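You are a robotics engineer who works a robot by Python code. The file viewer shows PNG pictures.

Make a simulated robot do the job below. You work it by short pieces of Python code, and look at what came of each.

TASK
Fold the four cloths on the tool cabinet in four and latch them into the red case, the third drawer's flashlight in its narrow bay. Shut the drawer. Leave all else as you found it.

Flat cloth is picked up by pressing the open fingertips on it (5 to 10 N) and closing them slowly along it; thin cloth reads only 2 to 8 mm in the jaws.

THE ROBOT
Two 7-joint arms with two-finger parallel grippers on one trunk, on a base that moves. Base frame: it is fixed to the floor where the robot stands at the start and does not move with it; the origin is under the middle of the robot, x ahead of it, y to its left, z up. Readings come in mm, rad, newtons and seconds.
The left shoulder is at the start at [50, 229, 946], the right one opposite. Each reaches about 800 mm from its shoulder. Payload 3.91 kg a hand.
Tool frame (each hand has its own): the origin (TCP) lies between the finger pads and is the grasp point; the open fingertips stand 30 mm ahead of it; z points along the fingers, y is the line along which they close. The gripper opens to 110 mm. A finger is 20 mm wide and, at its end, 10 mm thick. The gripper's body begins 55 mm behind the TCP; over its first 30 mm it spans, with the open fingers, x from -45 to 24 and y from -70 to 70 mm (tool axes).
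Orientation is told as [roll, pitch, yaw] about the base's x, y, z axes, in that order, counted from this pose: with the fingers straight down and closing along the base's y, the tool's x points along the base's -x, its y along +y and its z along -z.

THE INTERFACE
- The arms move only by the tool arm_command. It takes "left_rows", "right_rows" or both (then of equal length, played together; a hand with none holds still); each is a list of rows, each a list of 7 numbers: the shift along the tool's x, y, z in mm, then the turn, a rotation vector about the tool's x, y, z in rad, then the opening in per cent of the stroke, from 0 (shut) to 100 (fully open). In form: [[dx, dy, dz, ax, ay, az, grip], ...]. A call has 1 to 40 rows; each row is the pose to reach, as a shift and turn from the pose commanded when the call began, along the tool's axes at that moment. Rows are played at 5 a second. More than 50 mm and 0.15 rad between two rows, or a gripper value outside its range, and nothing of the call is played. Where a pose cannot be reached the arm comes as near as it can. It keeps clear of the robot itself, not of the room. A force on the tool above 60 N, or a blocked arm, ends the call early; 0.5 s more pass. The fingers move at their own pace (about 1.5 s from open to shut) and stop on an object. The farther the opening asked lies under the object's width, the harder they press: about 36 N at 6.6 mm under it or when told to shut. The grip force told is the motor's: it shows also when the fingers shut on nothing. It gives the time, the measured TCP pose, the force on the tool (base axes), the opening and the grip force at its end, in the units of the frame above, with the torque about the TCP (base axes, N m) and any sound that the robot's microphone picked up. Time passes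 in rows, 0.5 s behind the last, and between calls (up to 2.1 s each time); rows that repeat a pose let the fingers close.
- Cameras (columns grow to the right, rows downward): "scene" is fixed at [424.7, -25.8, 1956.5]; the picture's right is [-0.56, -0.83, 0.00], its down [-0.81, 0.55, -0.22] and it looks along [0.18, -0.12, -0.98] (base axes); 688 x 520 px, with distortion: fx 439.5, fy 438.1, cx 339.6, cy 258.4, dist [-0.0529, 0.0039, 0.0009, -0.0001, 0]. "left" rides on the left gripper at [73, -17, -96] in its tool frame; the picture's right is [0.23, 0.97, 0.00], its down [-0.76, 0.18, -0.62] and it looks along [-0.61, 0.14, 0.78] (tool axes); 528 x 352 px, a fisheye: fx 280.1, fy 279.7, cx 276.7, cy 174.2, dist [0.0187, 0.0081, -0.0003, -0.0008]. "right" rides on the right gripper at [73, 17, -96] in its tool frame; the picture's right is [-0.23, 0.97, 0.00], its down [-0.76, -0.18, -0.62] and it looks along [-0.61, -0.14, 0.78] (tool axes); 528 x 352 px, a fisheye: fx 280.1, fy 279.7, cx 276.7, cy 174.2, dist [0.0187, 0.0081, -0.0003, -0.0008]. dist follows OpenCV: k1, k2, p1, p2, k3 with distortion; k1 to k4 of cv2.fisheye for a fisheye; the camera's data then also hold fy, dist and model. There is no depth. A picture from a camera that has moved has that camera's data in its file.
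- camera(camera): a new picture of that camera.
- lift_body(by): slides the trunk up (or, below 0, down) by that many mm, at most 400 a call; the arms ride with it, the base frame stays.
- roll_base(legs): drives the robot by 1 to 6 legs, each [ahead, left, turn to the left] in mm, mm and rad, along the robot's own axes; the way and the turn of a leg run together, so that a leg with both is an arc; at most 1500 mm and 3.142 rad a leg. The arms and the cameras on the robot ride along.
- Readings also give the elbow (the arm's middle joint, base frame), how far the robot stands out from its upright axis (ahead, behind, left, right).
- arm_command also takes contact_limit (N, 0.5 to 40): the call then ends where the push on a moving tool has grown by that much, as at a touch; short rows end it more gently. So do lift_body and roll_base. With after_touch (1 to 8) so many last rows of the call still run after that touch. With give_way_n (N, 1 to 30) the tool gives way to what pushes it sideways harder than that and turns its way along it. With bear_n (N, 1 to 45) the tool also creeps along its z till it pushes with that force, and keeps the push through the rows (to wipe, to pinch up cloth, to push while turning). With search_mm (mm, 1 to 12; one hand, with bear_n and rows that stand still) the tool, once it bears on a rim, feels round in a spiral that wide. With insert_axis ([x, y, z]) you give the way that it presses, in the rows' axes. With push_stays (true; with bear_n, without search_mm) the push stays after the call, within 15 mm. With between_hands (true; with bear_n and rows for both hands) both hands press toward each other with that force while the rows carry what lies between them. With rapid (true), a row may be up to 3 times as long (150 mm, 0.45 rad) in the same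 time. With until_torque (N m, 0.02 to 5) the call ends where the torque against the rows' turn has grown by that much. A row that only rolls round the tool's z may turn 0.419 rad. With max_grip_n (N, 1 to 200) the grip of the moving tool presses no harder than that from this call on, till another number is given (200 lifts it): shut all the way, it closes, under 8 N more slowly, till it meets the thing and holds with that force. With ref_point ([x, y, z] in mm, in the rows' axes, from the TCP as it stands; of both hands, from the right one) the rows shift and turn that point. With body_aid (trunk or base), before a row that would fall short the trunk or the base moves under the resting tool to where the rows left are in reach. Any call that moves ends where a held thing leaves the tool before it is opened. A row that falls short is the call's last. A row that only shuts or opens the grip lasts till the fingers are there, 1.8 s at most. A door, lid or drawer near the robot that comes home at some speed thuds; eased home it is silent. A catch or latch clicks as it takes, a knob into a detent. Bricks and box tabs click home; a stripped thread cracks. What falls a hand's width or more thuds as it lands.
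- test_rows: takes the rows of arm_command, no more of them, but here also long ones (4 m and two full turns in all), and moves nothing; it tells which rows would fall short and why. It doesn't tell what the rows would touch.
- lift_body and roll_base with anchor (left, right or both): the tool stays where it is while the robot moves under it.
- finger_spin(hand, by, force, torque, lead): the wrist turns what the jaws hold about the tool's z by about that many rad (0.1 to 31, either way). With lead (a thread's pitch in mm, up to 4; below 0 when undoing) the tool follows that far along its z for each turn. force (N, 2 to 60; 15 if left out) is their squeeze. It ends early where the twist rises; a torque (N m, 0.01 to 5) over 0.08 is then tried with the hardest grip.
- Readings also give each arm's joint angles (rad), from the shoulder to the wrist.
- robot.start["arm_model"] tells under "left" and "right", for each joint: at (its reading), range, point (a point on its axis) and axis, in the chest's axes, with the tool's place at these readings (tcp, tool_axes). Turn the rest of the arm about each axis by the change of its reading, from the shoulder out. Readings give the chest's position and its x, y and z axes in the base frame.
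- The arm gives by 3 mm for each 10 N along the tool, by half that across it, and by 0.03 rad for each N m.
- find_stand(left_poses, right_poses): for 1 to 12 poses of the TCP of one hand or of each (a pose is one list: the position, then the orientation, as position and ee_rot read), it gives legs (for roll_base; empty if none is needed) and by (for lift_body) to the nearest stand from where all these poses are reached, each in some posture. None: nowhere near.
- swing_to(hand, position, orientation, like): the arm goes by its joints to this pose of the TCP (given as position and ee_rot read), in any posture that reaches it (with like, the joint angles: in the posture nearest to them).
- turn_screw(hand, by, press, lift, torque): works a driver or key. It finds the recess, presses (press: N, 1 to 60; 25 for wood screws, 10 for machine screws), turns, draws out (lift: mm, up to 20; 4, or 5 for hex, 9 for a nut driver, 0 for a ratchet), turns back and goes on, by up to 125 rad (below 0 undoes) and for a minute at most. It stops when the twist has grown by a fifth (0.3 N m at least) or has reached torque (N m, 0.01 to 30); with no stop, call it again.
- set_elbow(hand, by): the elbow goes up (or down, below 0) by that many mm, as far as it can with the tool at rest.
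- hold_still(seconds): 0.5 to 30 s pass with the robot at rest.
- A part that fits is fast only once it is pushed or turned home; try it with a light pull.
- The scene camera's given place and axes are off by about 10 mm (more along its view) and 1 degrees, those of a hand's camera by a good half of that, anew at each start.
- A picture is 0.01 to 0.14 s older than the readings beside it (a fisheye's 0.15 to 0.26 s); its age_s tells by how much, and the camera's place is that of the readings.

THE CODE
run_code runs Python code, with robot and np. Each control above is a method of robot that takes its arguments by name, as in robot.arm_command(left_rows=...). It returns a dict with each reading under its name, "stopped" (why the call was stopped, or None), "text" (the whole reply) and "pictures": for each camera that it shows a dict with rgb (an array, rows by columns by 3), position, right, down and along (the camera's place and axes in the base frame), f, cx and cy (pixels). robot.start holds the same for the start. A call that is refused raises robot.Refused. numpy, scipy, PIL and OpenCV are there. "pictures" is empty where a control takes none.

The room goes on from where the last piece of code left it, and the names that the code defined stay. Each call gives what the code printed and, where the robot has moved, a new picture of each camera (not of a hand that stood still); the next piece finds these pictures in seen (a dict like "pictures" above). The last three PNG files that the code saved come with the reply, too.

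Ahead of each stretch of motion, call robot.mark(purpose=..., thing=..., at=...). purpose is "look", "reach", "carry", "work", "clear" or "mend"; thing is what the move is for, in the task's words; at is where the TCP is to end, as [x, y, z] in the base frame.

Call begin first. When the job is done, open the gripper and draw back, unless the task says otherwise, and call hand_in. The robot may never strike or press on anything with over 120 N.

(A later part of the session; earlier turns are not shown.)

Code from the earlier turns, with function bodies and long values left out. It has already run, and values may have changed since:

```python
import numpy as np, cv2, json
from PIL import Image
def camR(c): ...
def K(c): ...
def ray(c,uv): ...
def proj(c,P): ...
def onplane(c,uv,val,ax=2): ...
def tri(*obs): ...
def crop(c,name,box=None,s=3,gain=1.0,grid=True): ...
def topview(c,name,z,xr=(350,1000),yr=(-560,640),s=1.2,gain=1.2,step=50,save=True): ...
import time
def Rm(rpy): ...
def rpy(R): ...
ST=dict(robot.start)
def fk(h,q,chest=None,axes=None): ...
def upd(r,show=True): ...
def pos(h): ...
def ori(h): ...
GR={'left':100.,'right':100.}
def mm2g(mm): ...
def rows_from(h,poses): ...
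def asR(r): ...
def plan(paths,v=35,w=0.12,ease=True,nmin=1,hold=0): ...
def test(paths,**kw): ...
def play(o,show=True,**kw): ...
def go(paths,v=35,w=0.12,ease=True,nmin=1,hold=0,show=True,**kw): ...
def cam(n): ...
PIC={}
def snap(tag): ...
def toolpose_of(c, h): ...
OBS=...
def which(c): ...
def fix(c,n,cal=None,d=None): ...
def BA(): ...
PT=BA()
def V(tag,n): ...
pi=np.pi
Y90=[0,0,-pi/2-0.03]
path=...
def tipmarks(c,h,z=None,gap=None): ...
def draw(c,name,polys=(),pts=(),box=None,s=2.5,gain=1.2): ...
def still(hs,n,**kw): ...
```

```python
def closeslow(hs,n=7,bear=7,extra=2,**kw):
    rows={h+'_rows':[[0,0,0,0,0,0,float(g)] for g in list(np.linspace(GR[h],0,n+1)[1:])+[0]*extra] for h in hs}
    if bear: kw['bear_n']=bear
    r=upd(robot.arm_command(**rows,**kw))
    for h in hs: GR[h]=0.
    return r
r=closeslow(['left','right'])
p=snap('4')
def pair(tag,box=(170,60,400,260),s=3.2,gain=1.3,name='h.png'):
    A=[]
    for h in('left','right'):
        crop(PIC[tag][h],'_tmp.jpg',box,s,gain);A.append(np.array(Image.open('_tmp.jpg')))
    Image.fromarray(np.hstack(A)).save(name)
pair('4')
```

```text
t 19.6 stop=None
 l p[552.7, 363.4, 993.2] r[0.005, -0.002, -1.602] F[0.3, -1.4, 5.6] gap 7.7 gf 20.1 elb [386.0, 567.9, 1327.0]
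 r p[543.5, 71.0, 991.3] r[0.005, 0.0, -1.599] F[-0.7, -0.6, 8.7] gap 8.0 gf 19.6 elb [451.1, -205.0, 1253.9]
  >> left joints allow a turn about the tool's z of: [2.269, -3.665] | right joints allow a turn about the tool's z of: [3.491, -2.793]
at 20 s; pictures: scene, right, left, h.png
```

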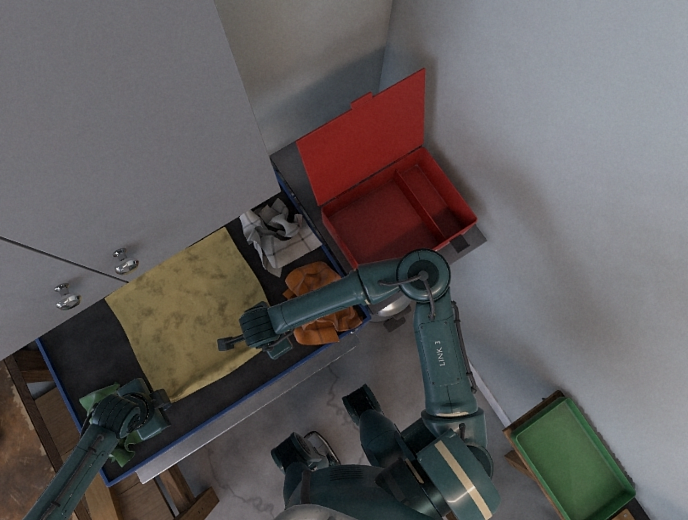

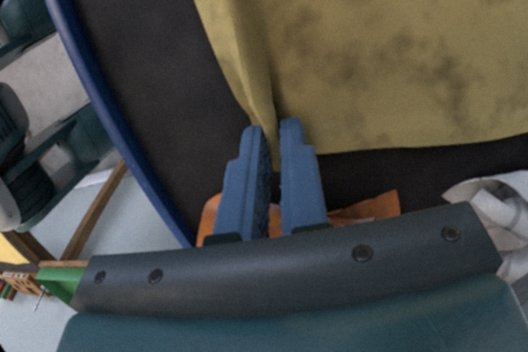

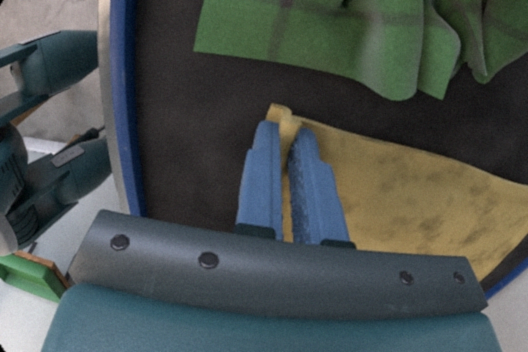

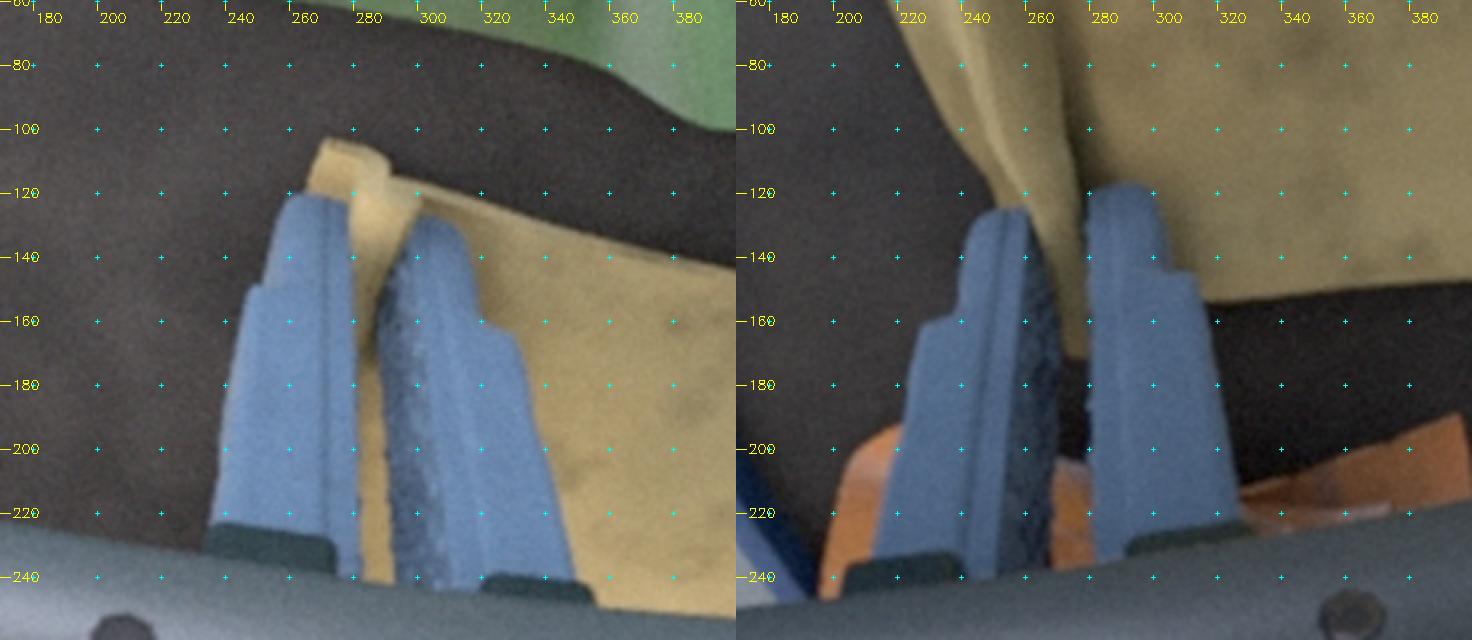

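```python
robot.mark(purpose='work',thing='draw the yellow cloth nearer for the first fold',at=[410,364,1070])
path={'left':[([540,364,1030],Y90,0),([412,365,1070],Y90,0)],'right':[([531,71,1030],Y90,0),([403,71,1070],Y90,0)]}
test(path,v=22)
go(path,v=22)
p=snap('5')
topview(V('5','scene'),'t.png',962,xr=(350,900),yr=(-160,580),s=2);
```

```text
10 rows: every row is in reach
t 22.0 stop=None
 l p[412.9, 365.4, 1067.5] r[-0.003, 0.0, -1.601] F[0.0, -2.0, 0.1] gap 7.7 gf 20.0 elb [291.9, 620.9, 1356.9]
 r p[403.8, 70.9, 1066.9] r[0.0, 0.003, -1.6] F[-0.1, 2.1, -0.2] gap 8.0 gf 19.1 elb [426.1, -225.9, 1307.0]
  >> left joints allow a turn about the tool's z of: [2.618, -3.665] | right joints allow a turn about the tool's z of: [3.84, -3.142]
at 22 s; pictures: scene, right, left, t.png
```

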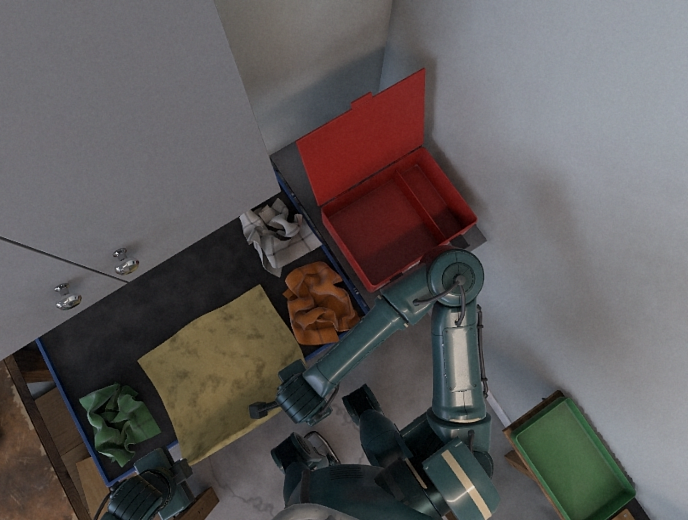

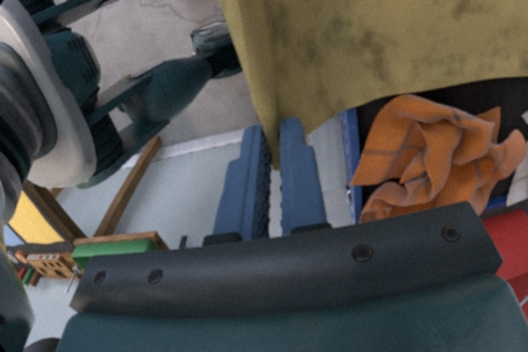

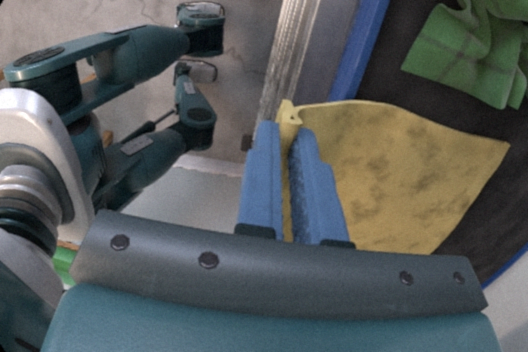

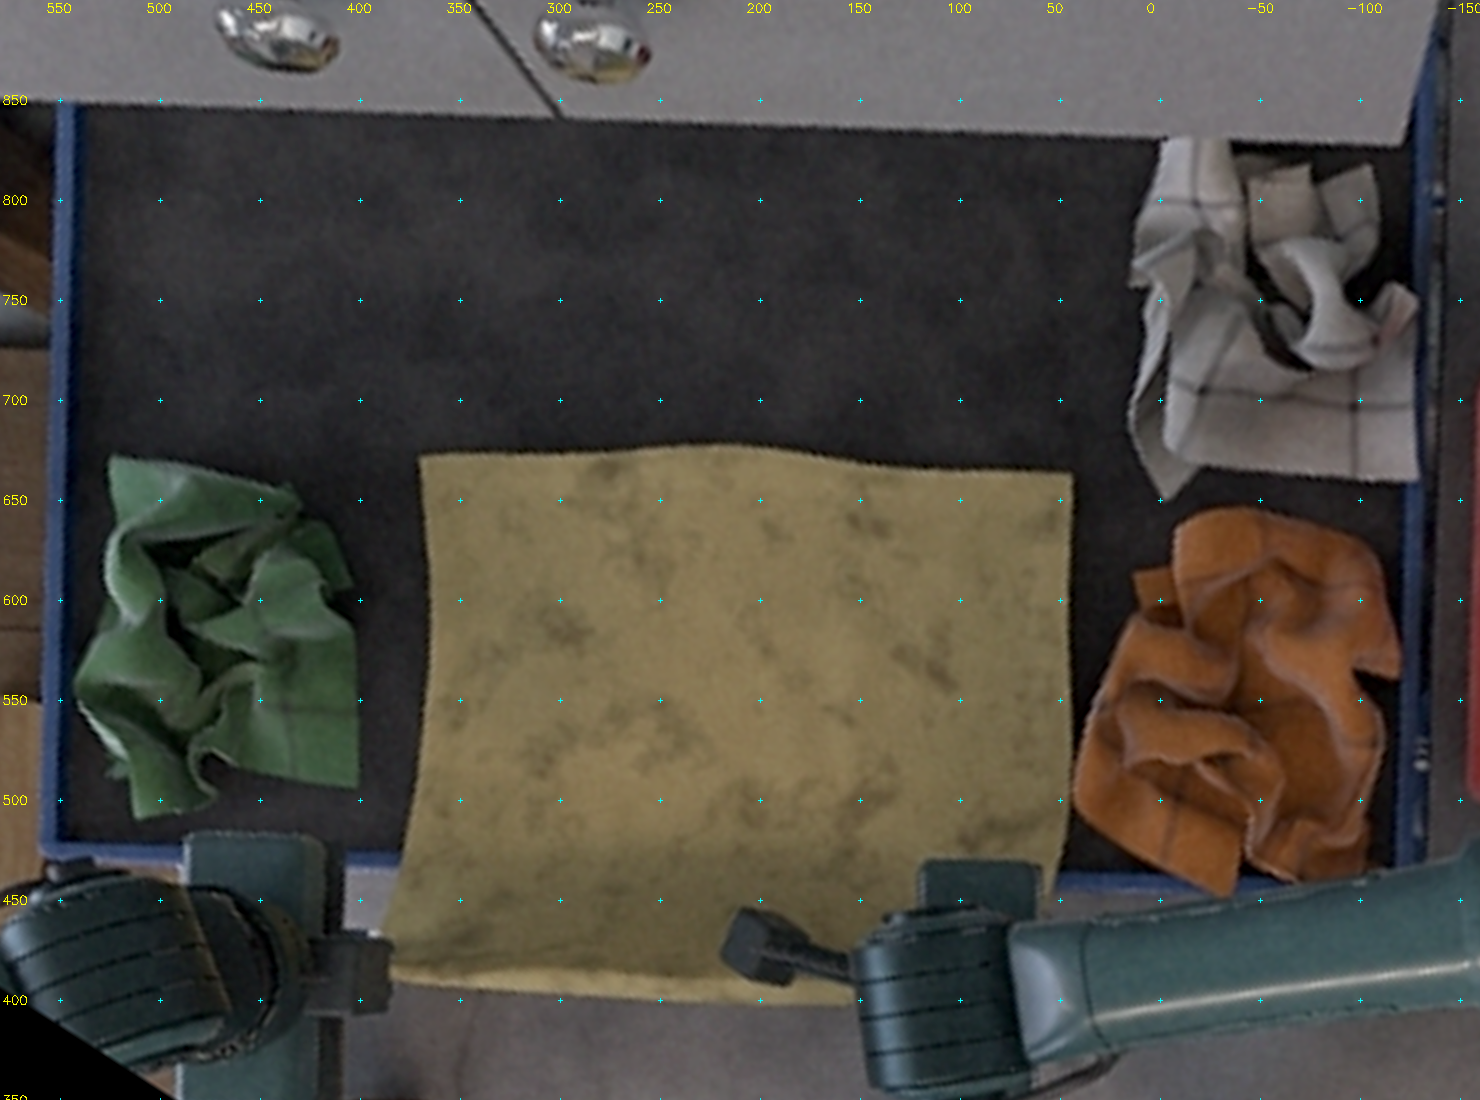

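```python
OBS['B'].append(('3','left',(239.5,84.3)));OBS['C'].append(('3','left',(199.5,47.5)))
OBS['E'].append(('3','right',(385.5,172.3)));OBS['F'].append(('3','right',(428,179.5)))
ZT=961.5
PT=BA()
sc=V('5','scene');print(onplane(sc,(138.3,360),962),onplane(sc,(260.5,284),962),onplane(V('5','left'),(510,143),962))
robot.mark(purpose='work',thing='fold the yellow cloth in half',at=[630,353,1010])
L=[([450,363,1098],None,0),([505,360,1110],None,0),([562,357,1096],None,0),([604,354,1062],None,0),([630,353,1014],None,0)]
Rp=[([q[0][0]-9,q[0][1]-291,q[0][2]],None,0) for q in L]
path={'left':L,'right':Rp}
test(path,v=20)
go(path,v=20)
p=snap('6')
topview(V('6','scene'),'t.png',962,xr=(400,800),yr=(-160,580),s=2);
pair('6',box=(130,20,450,260),s=2.4)
```

```text
cost 21.859747513499364 w 9.644063464407632
{'scene': array([ 1.552, -0.51 , -6.674, -0.012, -0.007,  0.004]), 'left': array([-3.382, -2.766, -1.93 , -0.006, -0.001,  0.007]), 'right': array([ 1.623, -0.072, -0.821,  0.004, -0.003, -0.007])}
{('0', 'left'): [0.9, 1.4, 1.4], ('0', 'right'): [0.2, 1.4, -0.3], ('1', 'left'): [2.1, -0.1, 0.7], ('1', 'right'): [-0.1, 1.8, 0.9], ('2', 'left'): [-1.9, -5.3, 0.8], ('2', 'right'): [-3.6, -2.1, 1.6], ('3', 'left'): [0.2, -1.2, 0.3], ('3', 'right'): [0.8, 0.9, -0.5]}
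A [515.6  59.5 961.5]
B [526.2 383.8 961.1]
C [501.8 401.7 960.4]
D [446.9 -32.6 970. ]
E [610.7  15.7 958.4]
F [645.9  -0.7 957.7]
G [ 451.6 -120.4  968. ]
H [470.5 556.2 964.1]
I [666.8 518.7 966.7]
H1r [416.4 -72.9 925.3]
H1l [432.9 509.1 922.1]
H2r [415.9 -73.4 832.9]
H3l [431.8 507.2 736.1]
H6l [432.1 508.3 341.4]
shelf [ 452.7 -130.3  946.7]
shelfR [ 444.9 -455.7  952.5]
[665.748 366.617 962.   ] [656.429  44.262 962.   ] [661.911 371.979 962.   ]
16 rows: every row is in reach
t 25.7 stop=None
 l p[629.4, 353.3, 1014.0] r[-0.007, 0.003, -1.6] F[-0.1, -0.3, 0.3] gap 7.7 gf 19.3 elb [417.1, 536.9, 1309.1]
 r p[620.3, 61.2, 1013.2] r[-0.004, -0.003, -1.599] F[-0.5, 0.1, 0.0] gap 8.0 gf 18.5 elb [458.9, -187.1, 1252.9]
  >> left joints allow a turn about the tool's z of: [2.094, -3.84] | right joints allow a turn about the tool's z of: [3.665, -2.443]
at 26 s; pictures: scene, right, left, t.png, h.png
```

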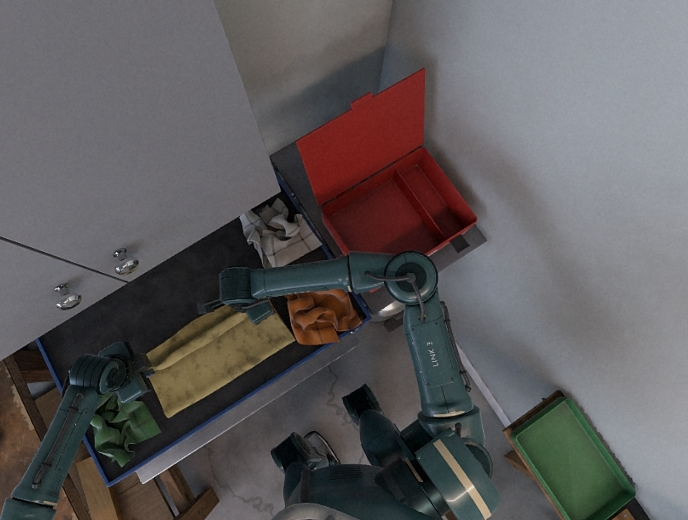

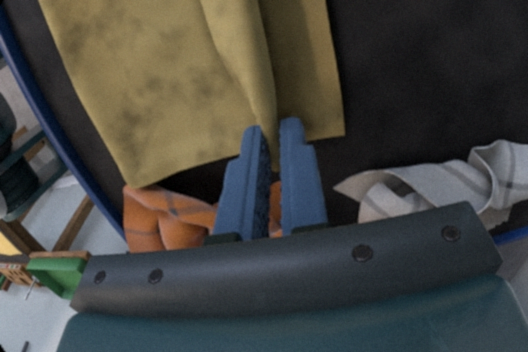

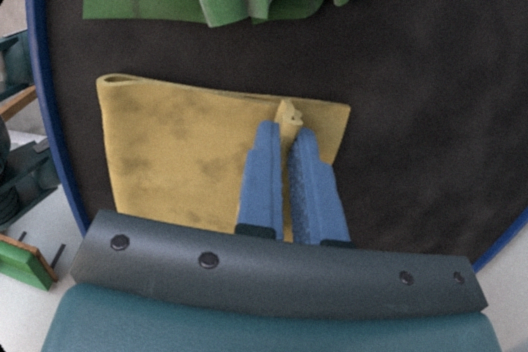

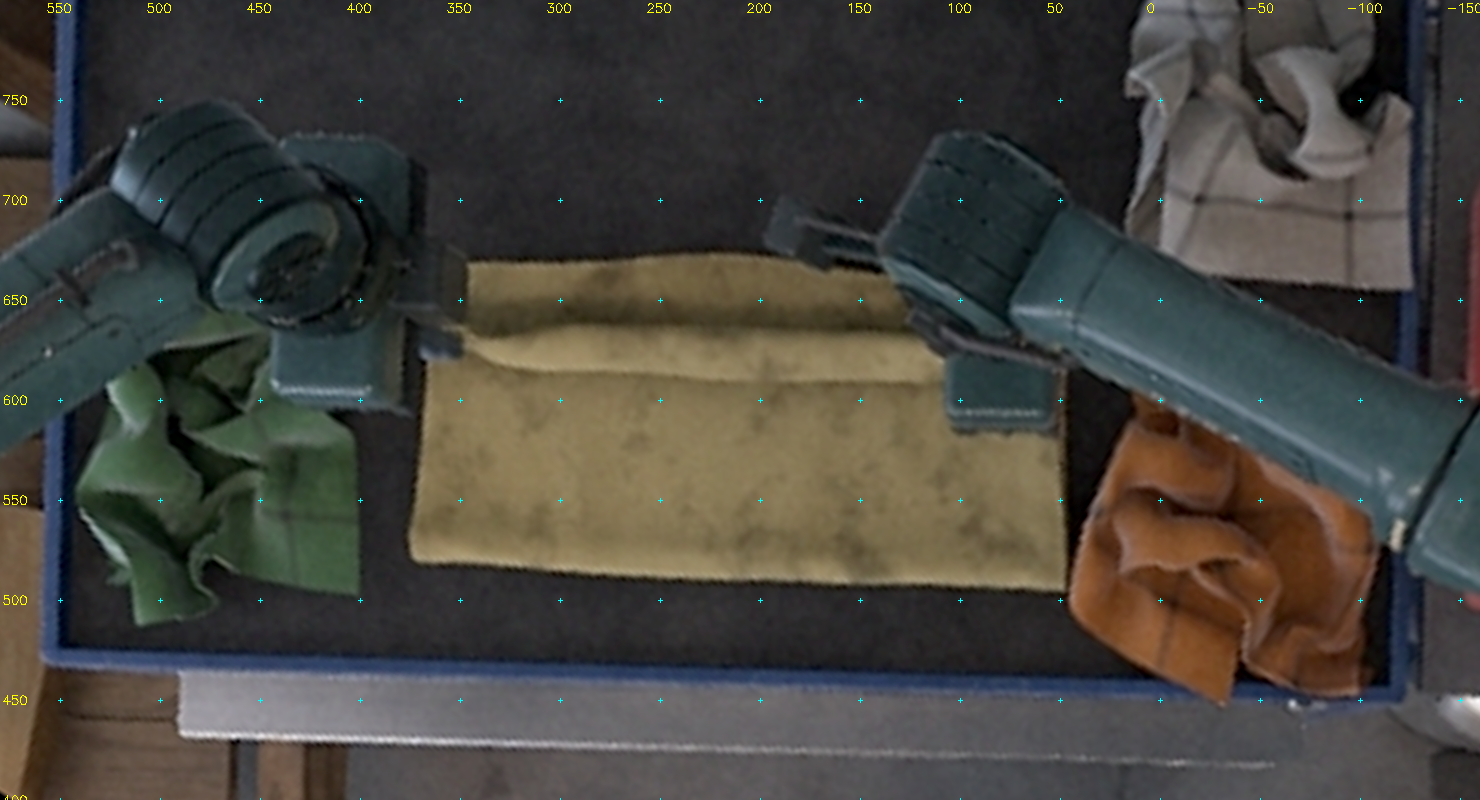

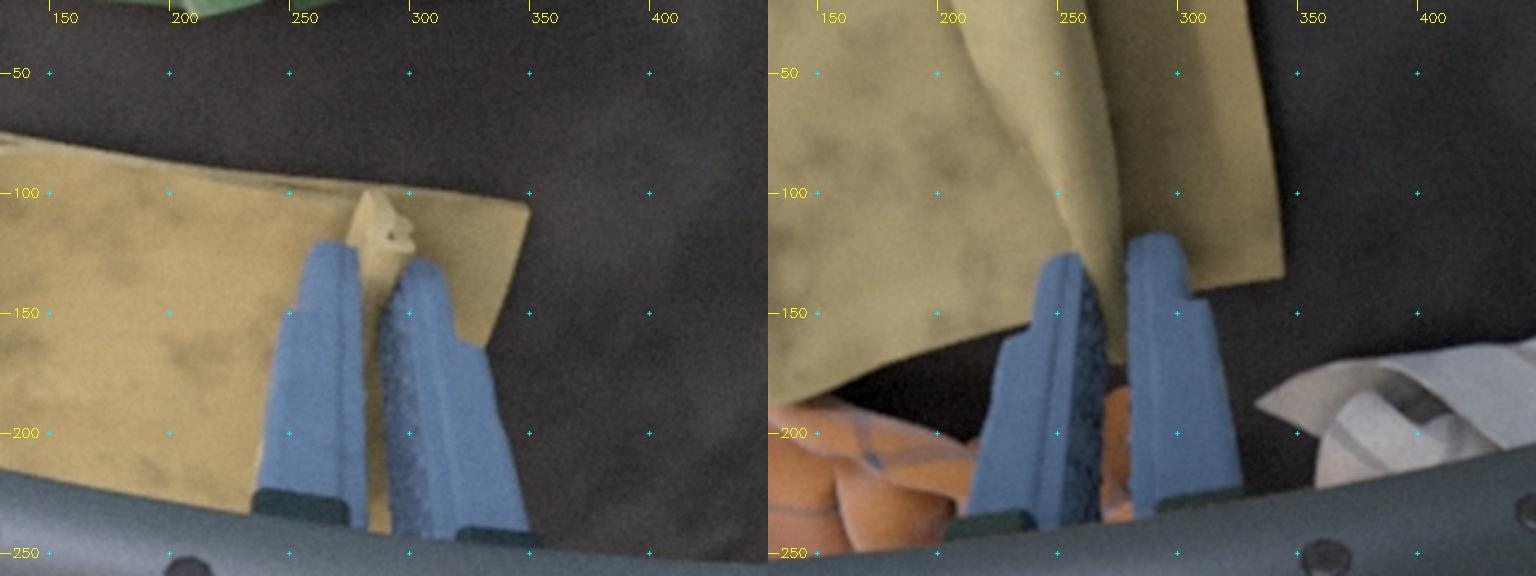

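```python
robot.mark(purpose='clear',thing='let go of the folded edge of the yellow cloth',at=[628,353,1012])
o={h:[(pos(h)+[-2,0,-3],ori(h),g) for g in (15,35,55,55,55)] for h in('left','right')}
for h in o:
    o[h]=[(q[0]+[0,0,0.5*i],q[1],q[2]) for i,q in enumerate(o[h])]
play(o)
p=snap('7')
topview(V('7','scene'),'t.png',962,xr=(400,800),yr=(-160,580),s=2);
pair('7',box=(130,20,450,260),s=2.4)
```

```text
t 27.4 stop=None
 l p[627.5, 353.3, 1012.9] r[-0.006, 0.004, -1.601] F[0.0, -0.1, 0.1] gap 60.5 gf 0.3 elb [416.9, 537.9, 1308.9]
 r p[618.2, 61.2, 1012.1] r[-0.002, -0.003, -1.599] F[-0.4, 0.2, -0.2] gap 60.9 gf 0.1 elb [459.0, -188.1, 1252.0]
  >> left joints allow a turn about the tool's z of: [2.094, -3.84] | right joints allow a turn about the tool's z of: [3.491, -2.443]
at 27 s; pictures: scene, right, left, t.png, h.png
```

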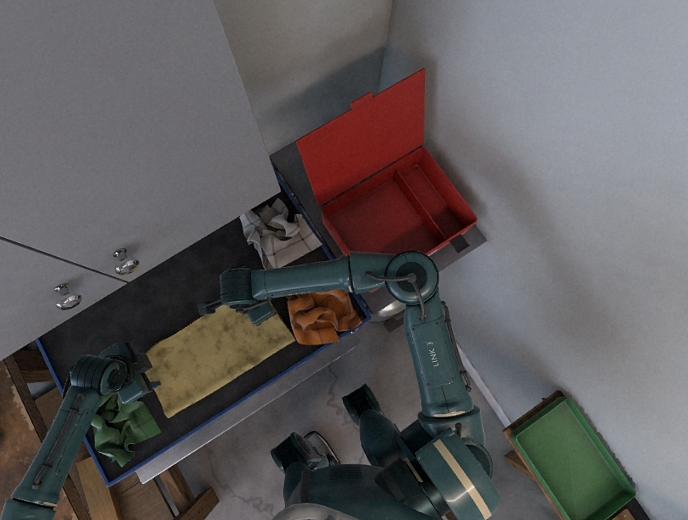

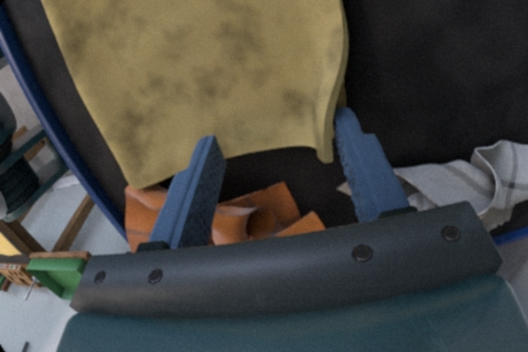

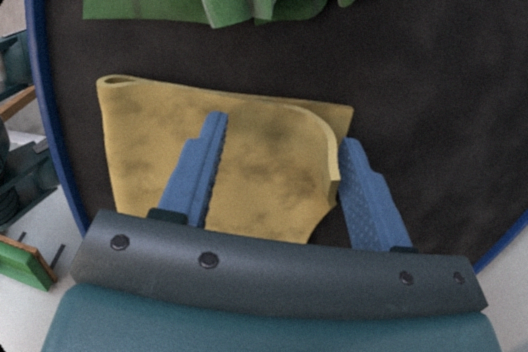

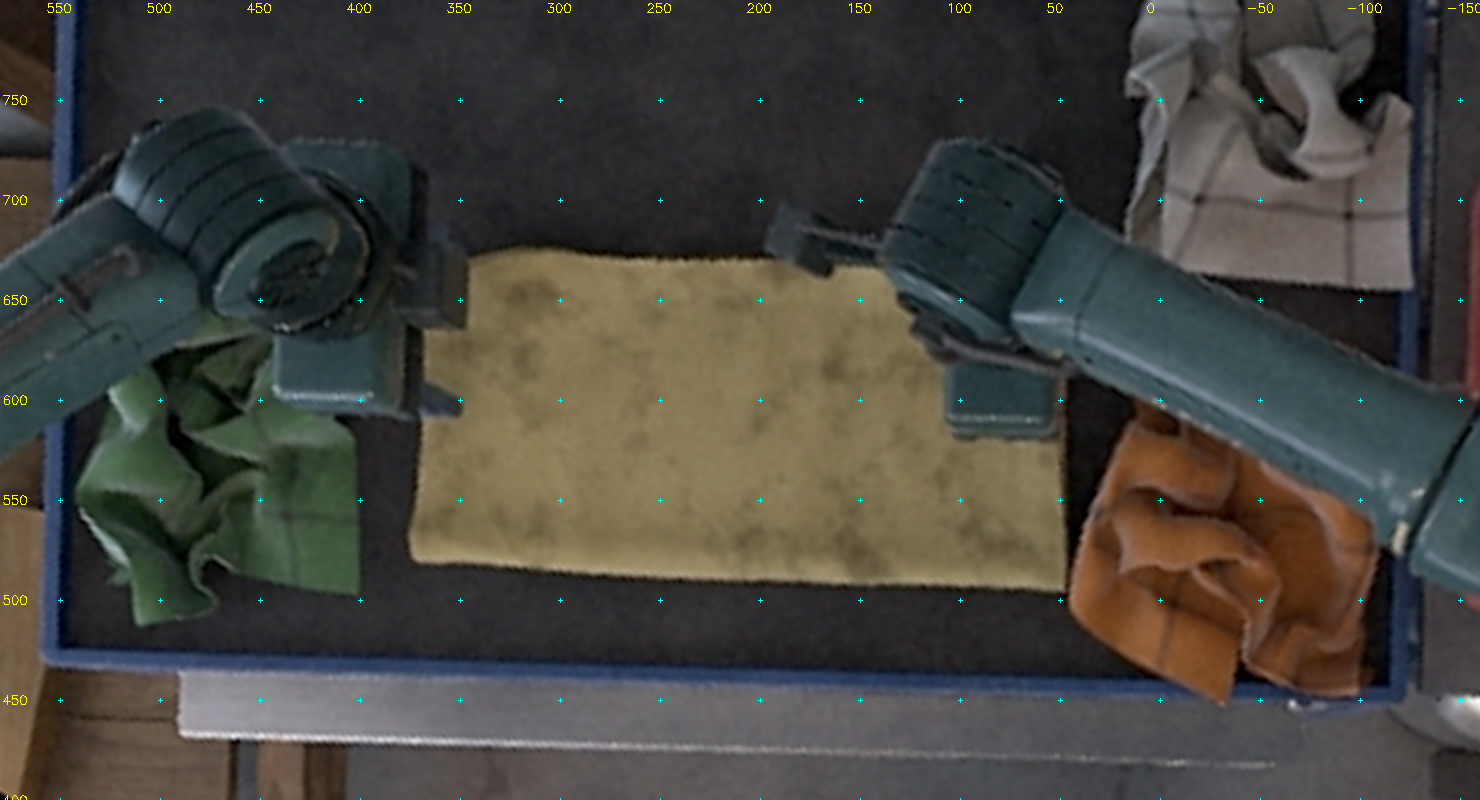

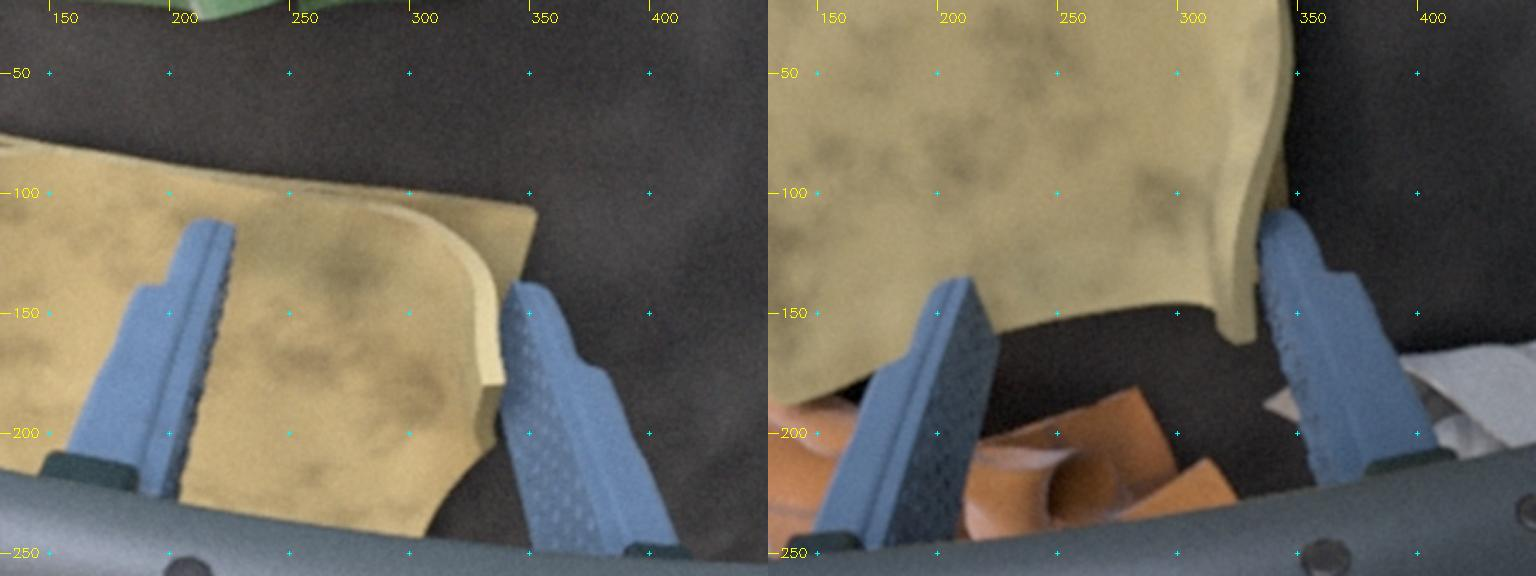

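```python
robot.mark(purpose='reach',thing='the middle of the yellow cloth, for the second fold',at=[589,208,1000])
path={'left':[([634,354,1040],None,None),([600,400,1080],None,None),([540,450,1100],None,None)],
      'right':[([625,64,1040],None,None),([608,135,1058],[0,0,-0.9],None),([589,208,1035],[0,0,-0.03],mm2g(62))]}
test(path)
go(path)
p=snap('8')
topview(V('8','scene'),'t.png',965,xr=(400,800),yr=(-160,580),s=2);
draw(V('8','right'),'r.png',tipmarks(None,'right',967))
```

```text
16 rows: every row is in reach
t 31.1 stop=None
 l p[539.5, 450.2, 1099.2] r[-0.007, 0.0, -1.6] F[0.0, -0.2, 0.1] gap 60.5 gf 0.0 elb [305.0, 632.1, 1327.0]
 r p[589.6, 207.7, 1035.9] r[0.003, 0.004, -0.029] F[-0.2, -0.1, 0.1] gap 60.9 gf 0.0 elb [480.0, -72.1, 1245.1]
  >> left joints allow a turn about the tool's z of: [2.094, -4.189] | right joints allow a turn about the tool's z of: [5.236, -1.047]
at 31 s; pictures: scene, right, left, t.png, r.png
```

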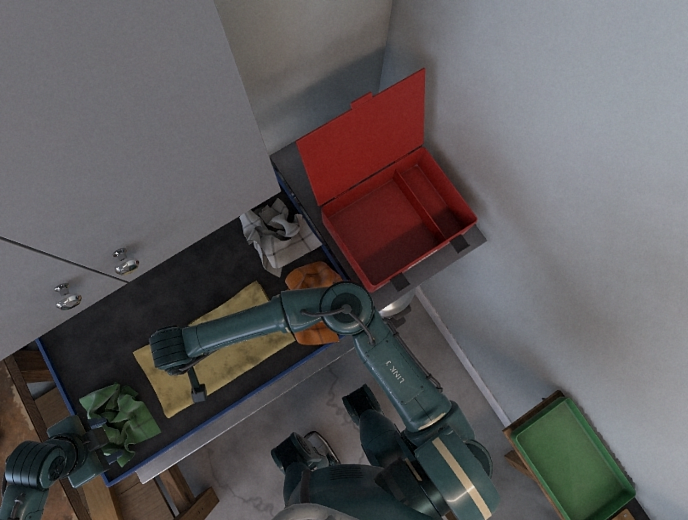

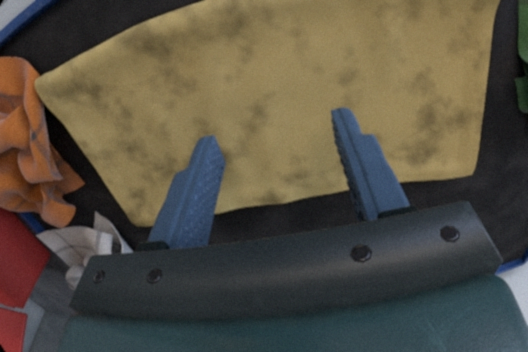

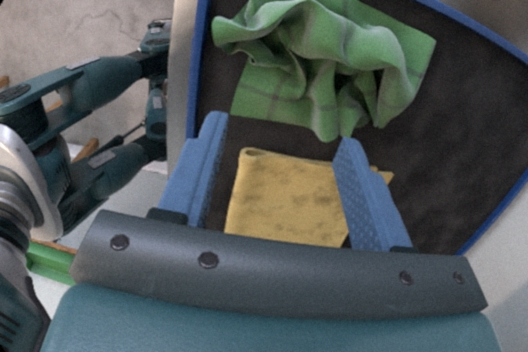

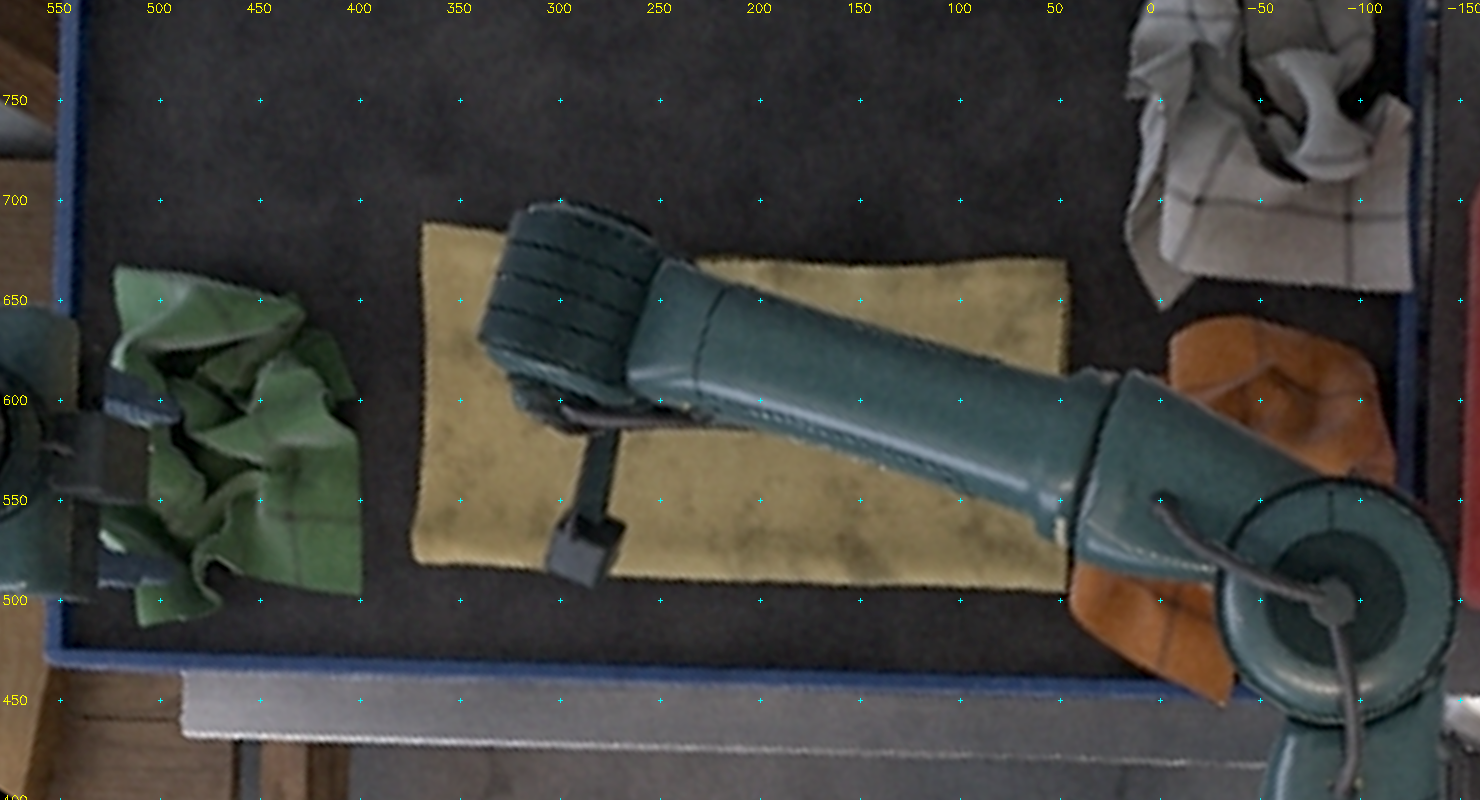

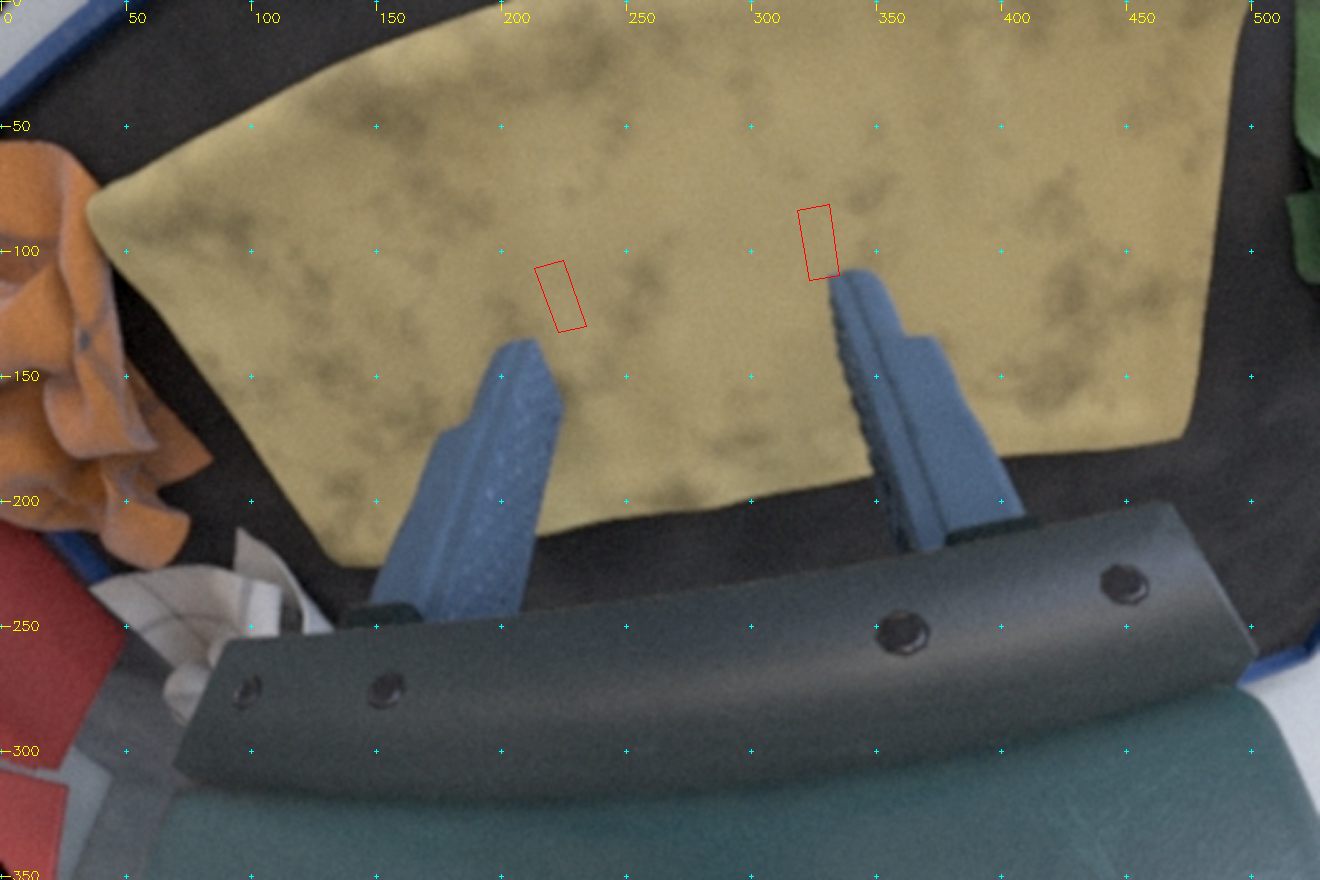

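```python
c=V('8','right')
for uv in [(35,82),(85,155),(133,225),(473,174),(486,90),(496,5),(290,202)]: print(uv,onplane(c,uv,966))
crop(PIC['0']['scene'],'s.png',(300,130,500,320),s=6,gain=1.5)
crop(PIC['2']['right'],'r.png',(0,110,160,290),s=6,gain=1.6)
crop(PIC['1']['right'],'r1.png',(60,125,280,265),s=6,gain=1.6)
```

```text
(35, 82) [509.318  37.74  966.   ]
(85, 155) [583.423  44.697 966.   ]
(133, 225) [669.845  41.005 966.   ]
(473, 174) [687.495 364.687 966.   ]
(486, 90) [606.413 363.569 966.   ]
(496, 5) [544.146 369.044 966.   ]
(290, 202) [674.575 198.449 966.   ]
at 31 s; pictures: s.png, r.png, r1.png
```

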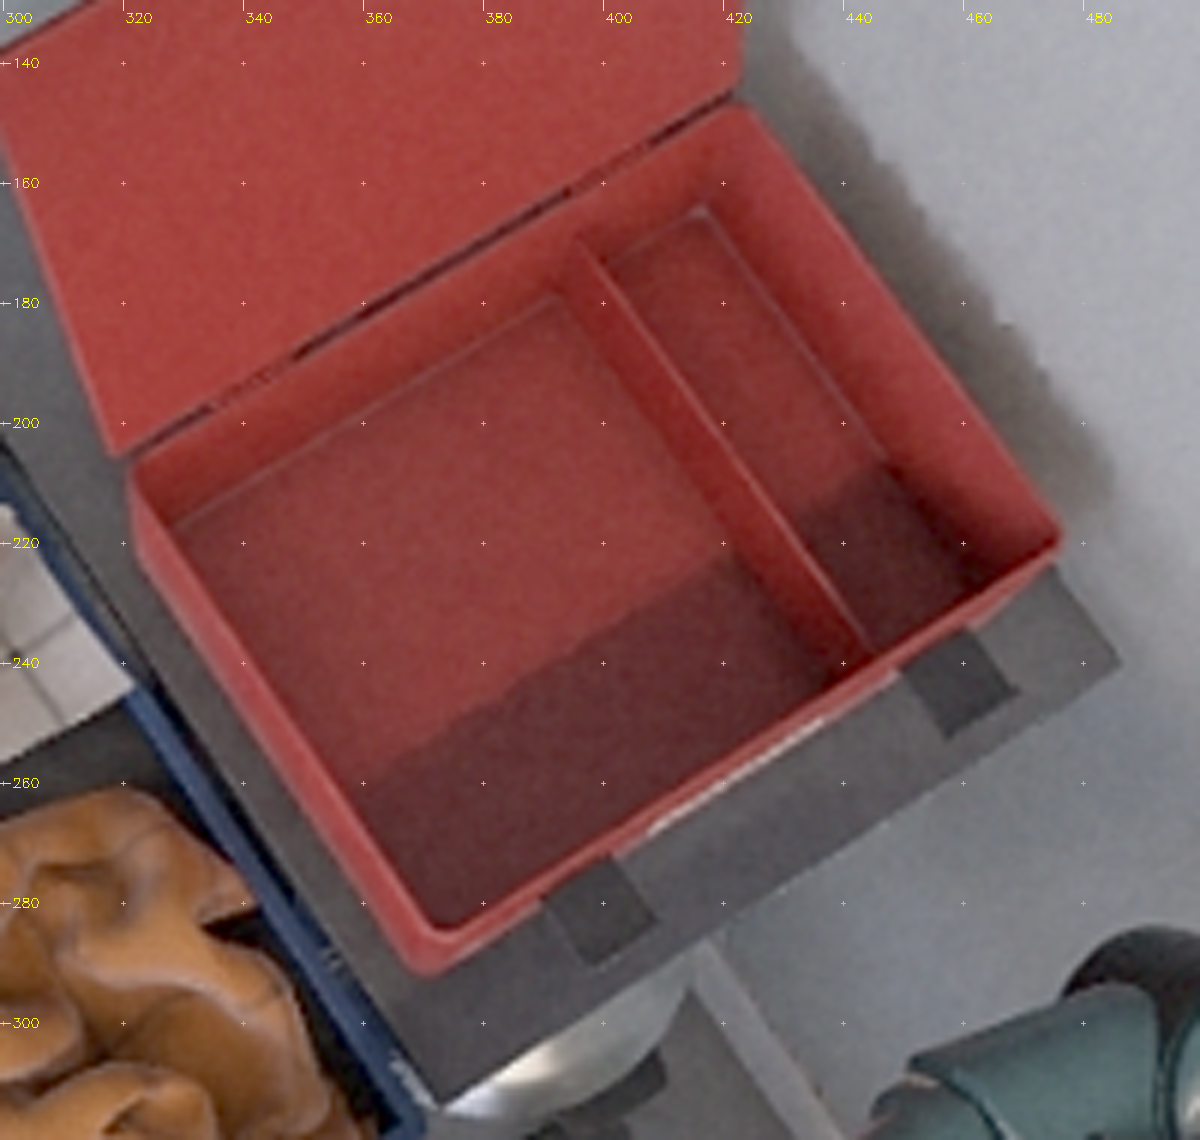

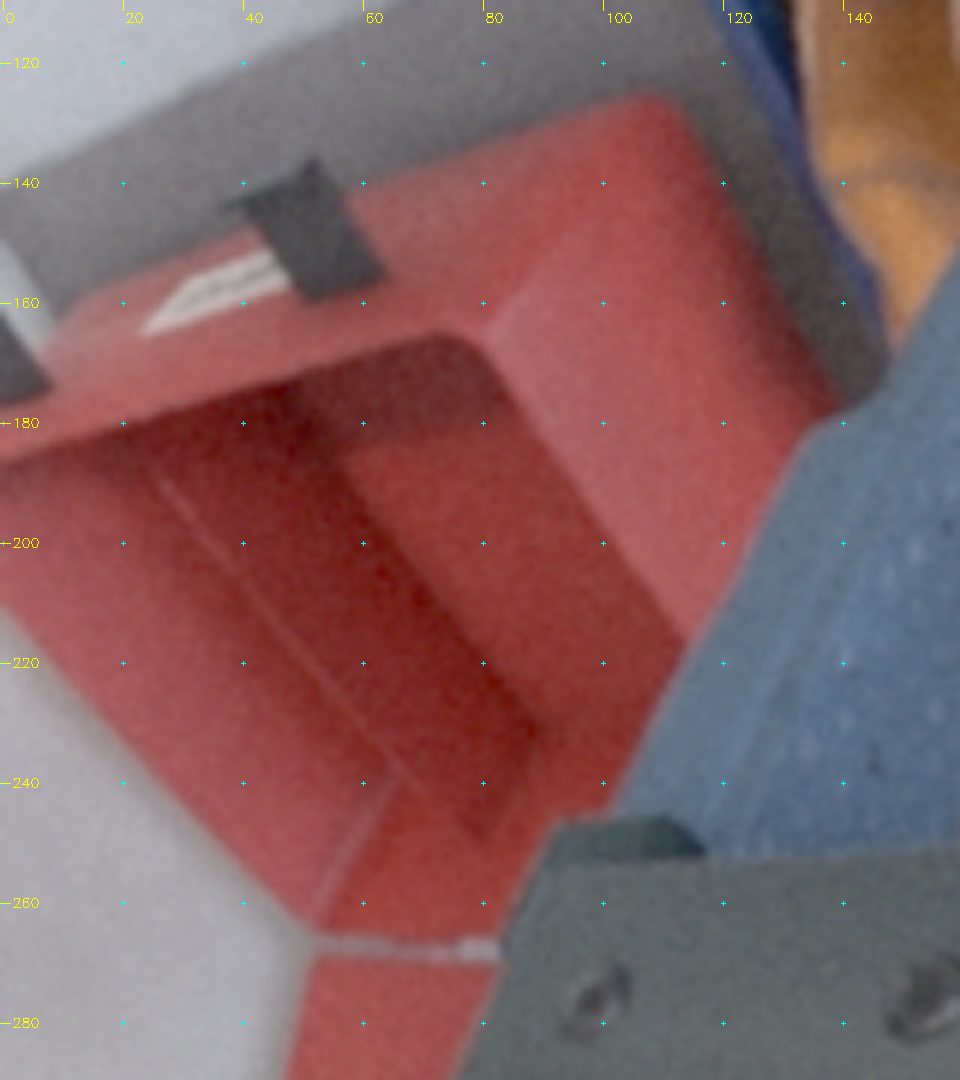

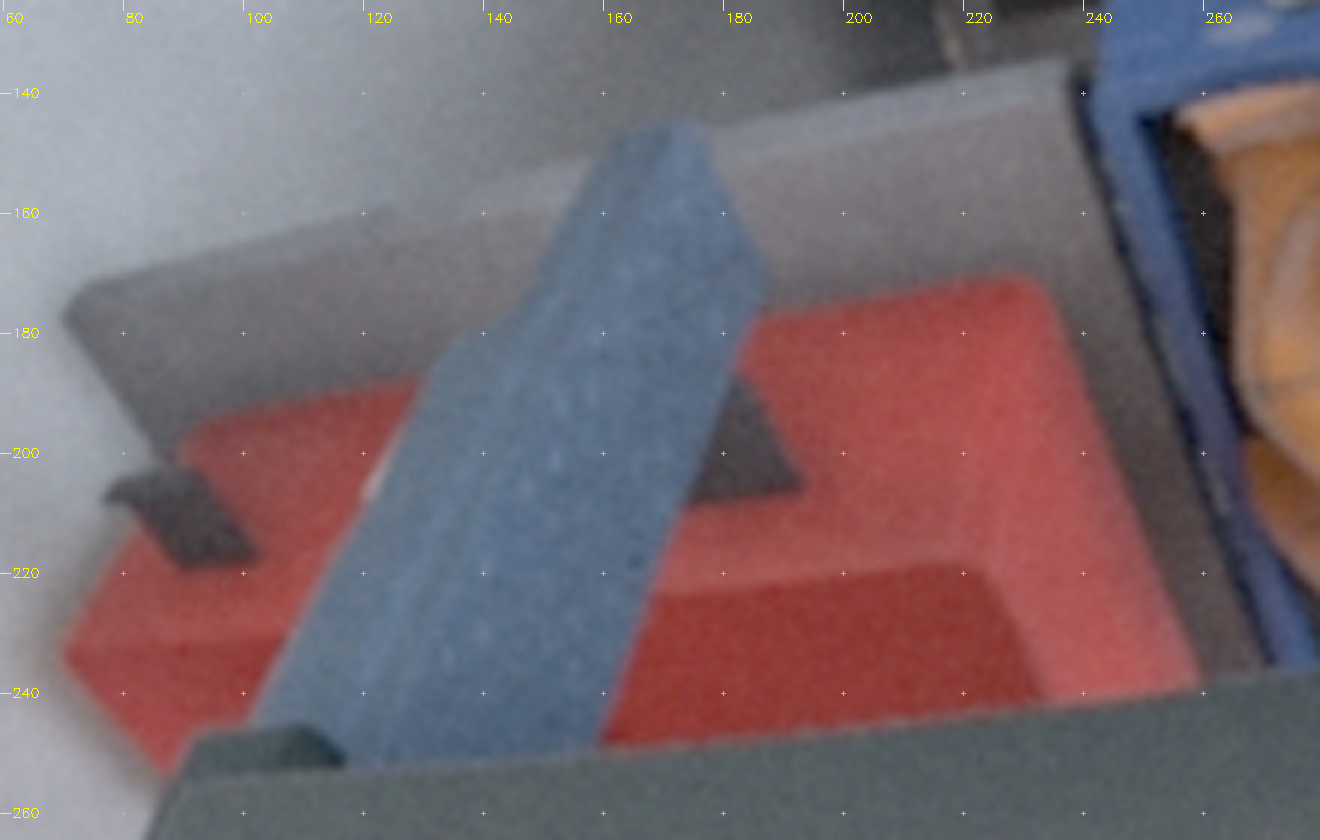

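```python
sc=V('0','scene');r1=V('1','right');r2=V('2','right')
print('rim front-left inner',tri((sc,(373,284.5)),(r2,(76,165)),(r1,(222,218))))
print('rim front-right',tri((sc,(476,218.5)),(r1,(70,233))))
print('rim back-right',tri((sc,(423,146)),(r2,(51,265))))
print('floor back-right',tri((sc,(416.5,164)),(r2,(66,237))))
print('floor back divider',tri((sc,(392,178.5)),(r2,(89,232))))
print('divider top back',tri((sc,(396,169.5)),(r2,(80,249))))
print('bottom front-left',tri((sc,(370.5,292)),(r2,(109,125)),(r1,(231,171))))
print('latch L base right',tri((sc,(401,272)),(r2,(51,160))),' base left',tri((sc,(389.5,279.5)),(r2,(64,156)),(r1,(193,206))))
print('latch L tip right',tri((sc,(409,283)),(r2,(37,144))),' tip left',tri((sc,(398.5,291)),(r2,(52,136))))
print('latch R base',tri((sc,(449,242)),(r1,(103,217))),tri((sc,(461,234)),(r1,(89,219))),'tip',tri((sc,(469,244.5)),(r1,(77,207))))
for z in (960,):
    print([onplane(sc,uv,z) for uv in [(328,217.5),(392,178.5),(401,173),(416.5,164),(438,242)]])
for z in (1040,1050):
    print([onplane(sc,uv,z) for uv in [(321,206),(423,146),(476,218.5),(373,286)]])
```

```text
rim front-left inner (array([ 502.9, -156.9, 1049.3]), [1.2, 1.9, 0.8])
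rim front-right (array([ 492.7, -426.3, 1049.9]), [1.3, 1.3])
rim back-right (array([ 696.8, -431. , 1052.5]), [1.2, 1.2])
floor back-right (array([ 689.2, -421. ,  981.8]), [1.6, 1.6])
floor back divider (array([ 695.4, -355.1,  968. ]), [1.2, 1.2])
divider top back (array([ 698.1, -361.3, 1010.1]), [2.6, 2.6])
bottom front-left (array([ 499.7, -155.4,  958.9]), [1.4, 1.7, 1.3])
latch L base right (array([ 493.8, -225. , 1027.8]), [2.2, 2.2])  base left (array([ 494.5, -196.3, 1027.4]), [2.2, 3.0, 2.0])
latch L tip right (array([ 463.7, -224.2, 1033.2]), [1.4, 1.4])  tip left (array([ 463.5, -196.9, 1025.1]), [2.3, 2.3])
latch R base (array([ 485.7, -351.7, 1030.9]), [0.7, 0.7]) (array([ 485.4, -384.6, 1030.7]), [0.5, 0.5]) tip (array([ 455.9, -383.4, 1034.5]), [1.1, 1.1])
[array([ 701.997, -174.231,  960.   ]), array([ 696.585, -358.302,  960.   ]), array([ 695.867, -384.898,  960.   ]), array([ 693.627, -430.404,  960.   ]), array([ 505.705, -354.365,  960.   ])]
[array([ 710.552, -164.562, 1040.   ]), array([ 699.391, -437.04 , 1040.   ]), array([ 494.5  , -429.785, 1040.   ]), array([ 499.851, -156.255, 1040.   ])]
[array([ 707.437, -163.067, 1050.   ]), array([ 696.398, -432.593, 1050.   ]), array([ 493.726, -425.417, 1050.   ]), array([ 499.018, -154.85 , 1050.   ])]
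at 31 s; pictures: none, as the robot has not moved
```

```python
go({'right':[([588,203.5,997],[0,0,-0.025],None)]},v=14,nmin=3)
robot.mark(purpose='work',thing='pinch the yellow cloth along its second fold',at=[588,203.5,996])
r=still(['right'],3,bear_n=8)
t0=time.time()
r=closeslow(['right'],n=5,bear=8,extra=1)
print(time.time()-t0)
p=snap('9')
crop(p['right'],'r.png',s=2.5,gain=1.2)
topview(V('9','scene'),'t.png',965,xr=(400,800),yr=(-160,580),s=2);
```

```text
t 32.4 stop=None
 l p[539.7, 450.1, 1099.4] r[-0.007, 0.0, -1.6] F[0.0, -0.1, 0.2] gap 60.5 gf 0.0 elb [305.0, 632.1, 1327.0]
 r p[588.1, 204.3, 996.8] r[-0.001, -0.003, -0.03] F[-0.4, 0.1, 1.0] gap 60.9 gf 0.1 elb [482.1, -74.1, 1225.9]
  >> right joints allow a turn about the tool's z of: [4.887, -1.047]
t 33.3 stop=None
 l p[539.4, 450.0, 1099.5] r[-0.007, 0.0, -1.6] F[0.0, -0.1, 0.1] gap 60.5 gf 0.1 elb [305.0, 632.1, 1327.0]
 r p[587.9, 204.0, 994.7] r[0.0, -0.007, -0.031] F[-0.6, -0.3, 5.6] gap 60.9 gf 0.1 elb [481.9, -73.9, 1224.9]
  >> right joints allow a turn about the tool's z of: [4.887, -1.047]
t 36.3 stop=None
 l p[539.2, 450.1, 1099.5] r[-0.007, 0.0, -1.6] F[-0.1, -0.1, 0.2] gap 60.5 gf 0.1 elb [305.0, 632.1, 1327.0]
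 r p[588.1, 204.4, 995.7] r[0.009, -0.003, -0.032] F[-0.6, 1.4, 8.3] gap 9.1 gf 36.1 elb [482.0, -76.0, 1224.8]
  >> right joints allow a turn about the tool's z of: [4.887, -1.047]
6.159867525100708
at 36 s; pictures: scene, right, r.png, t.png
```

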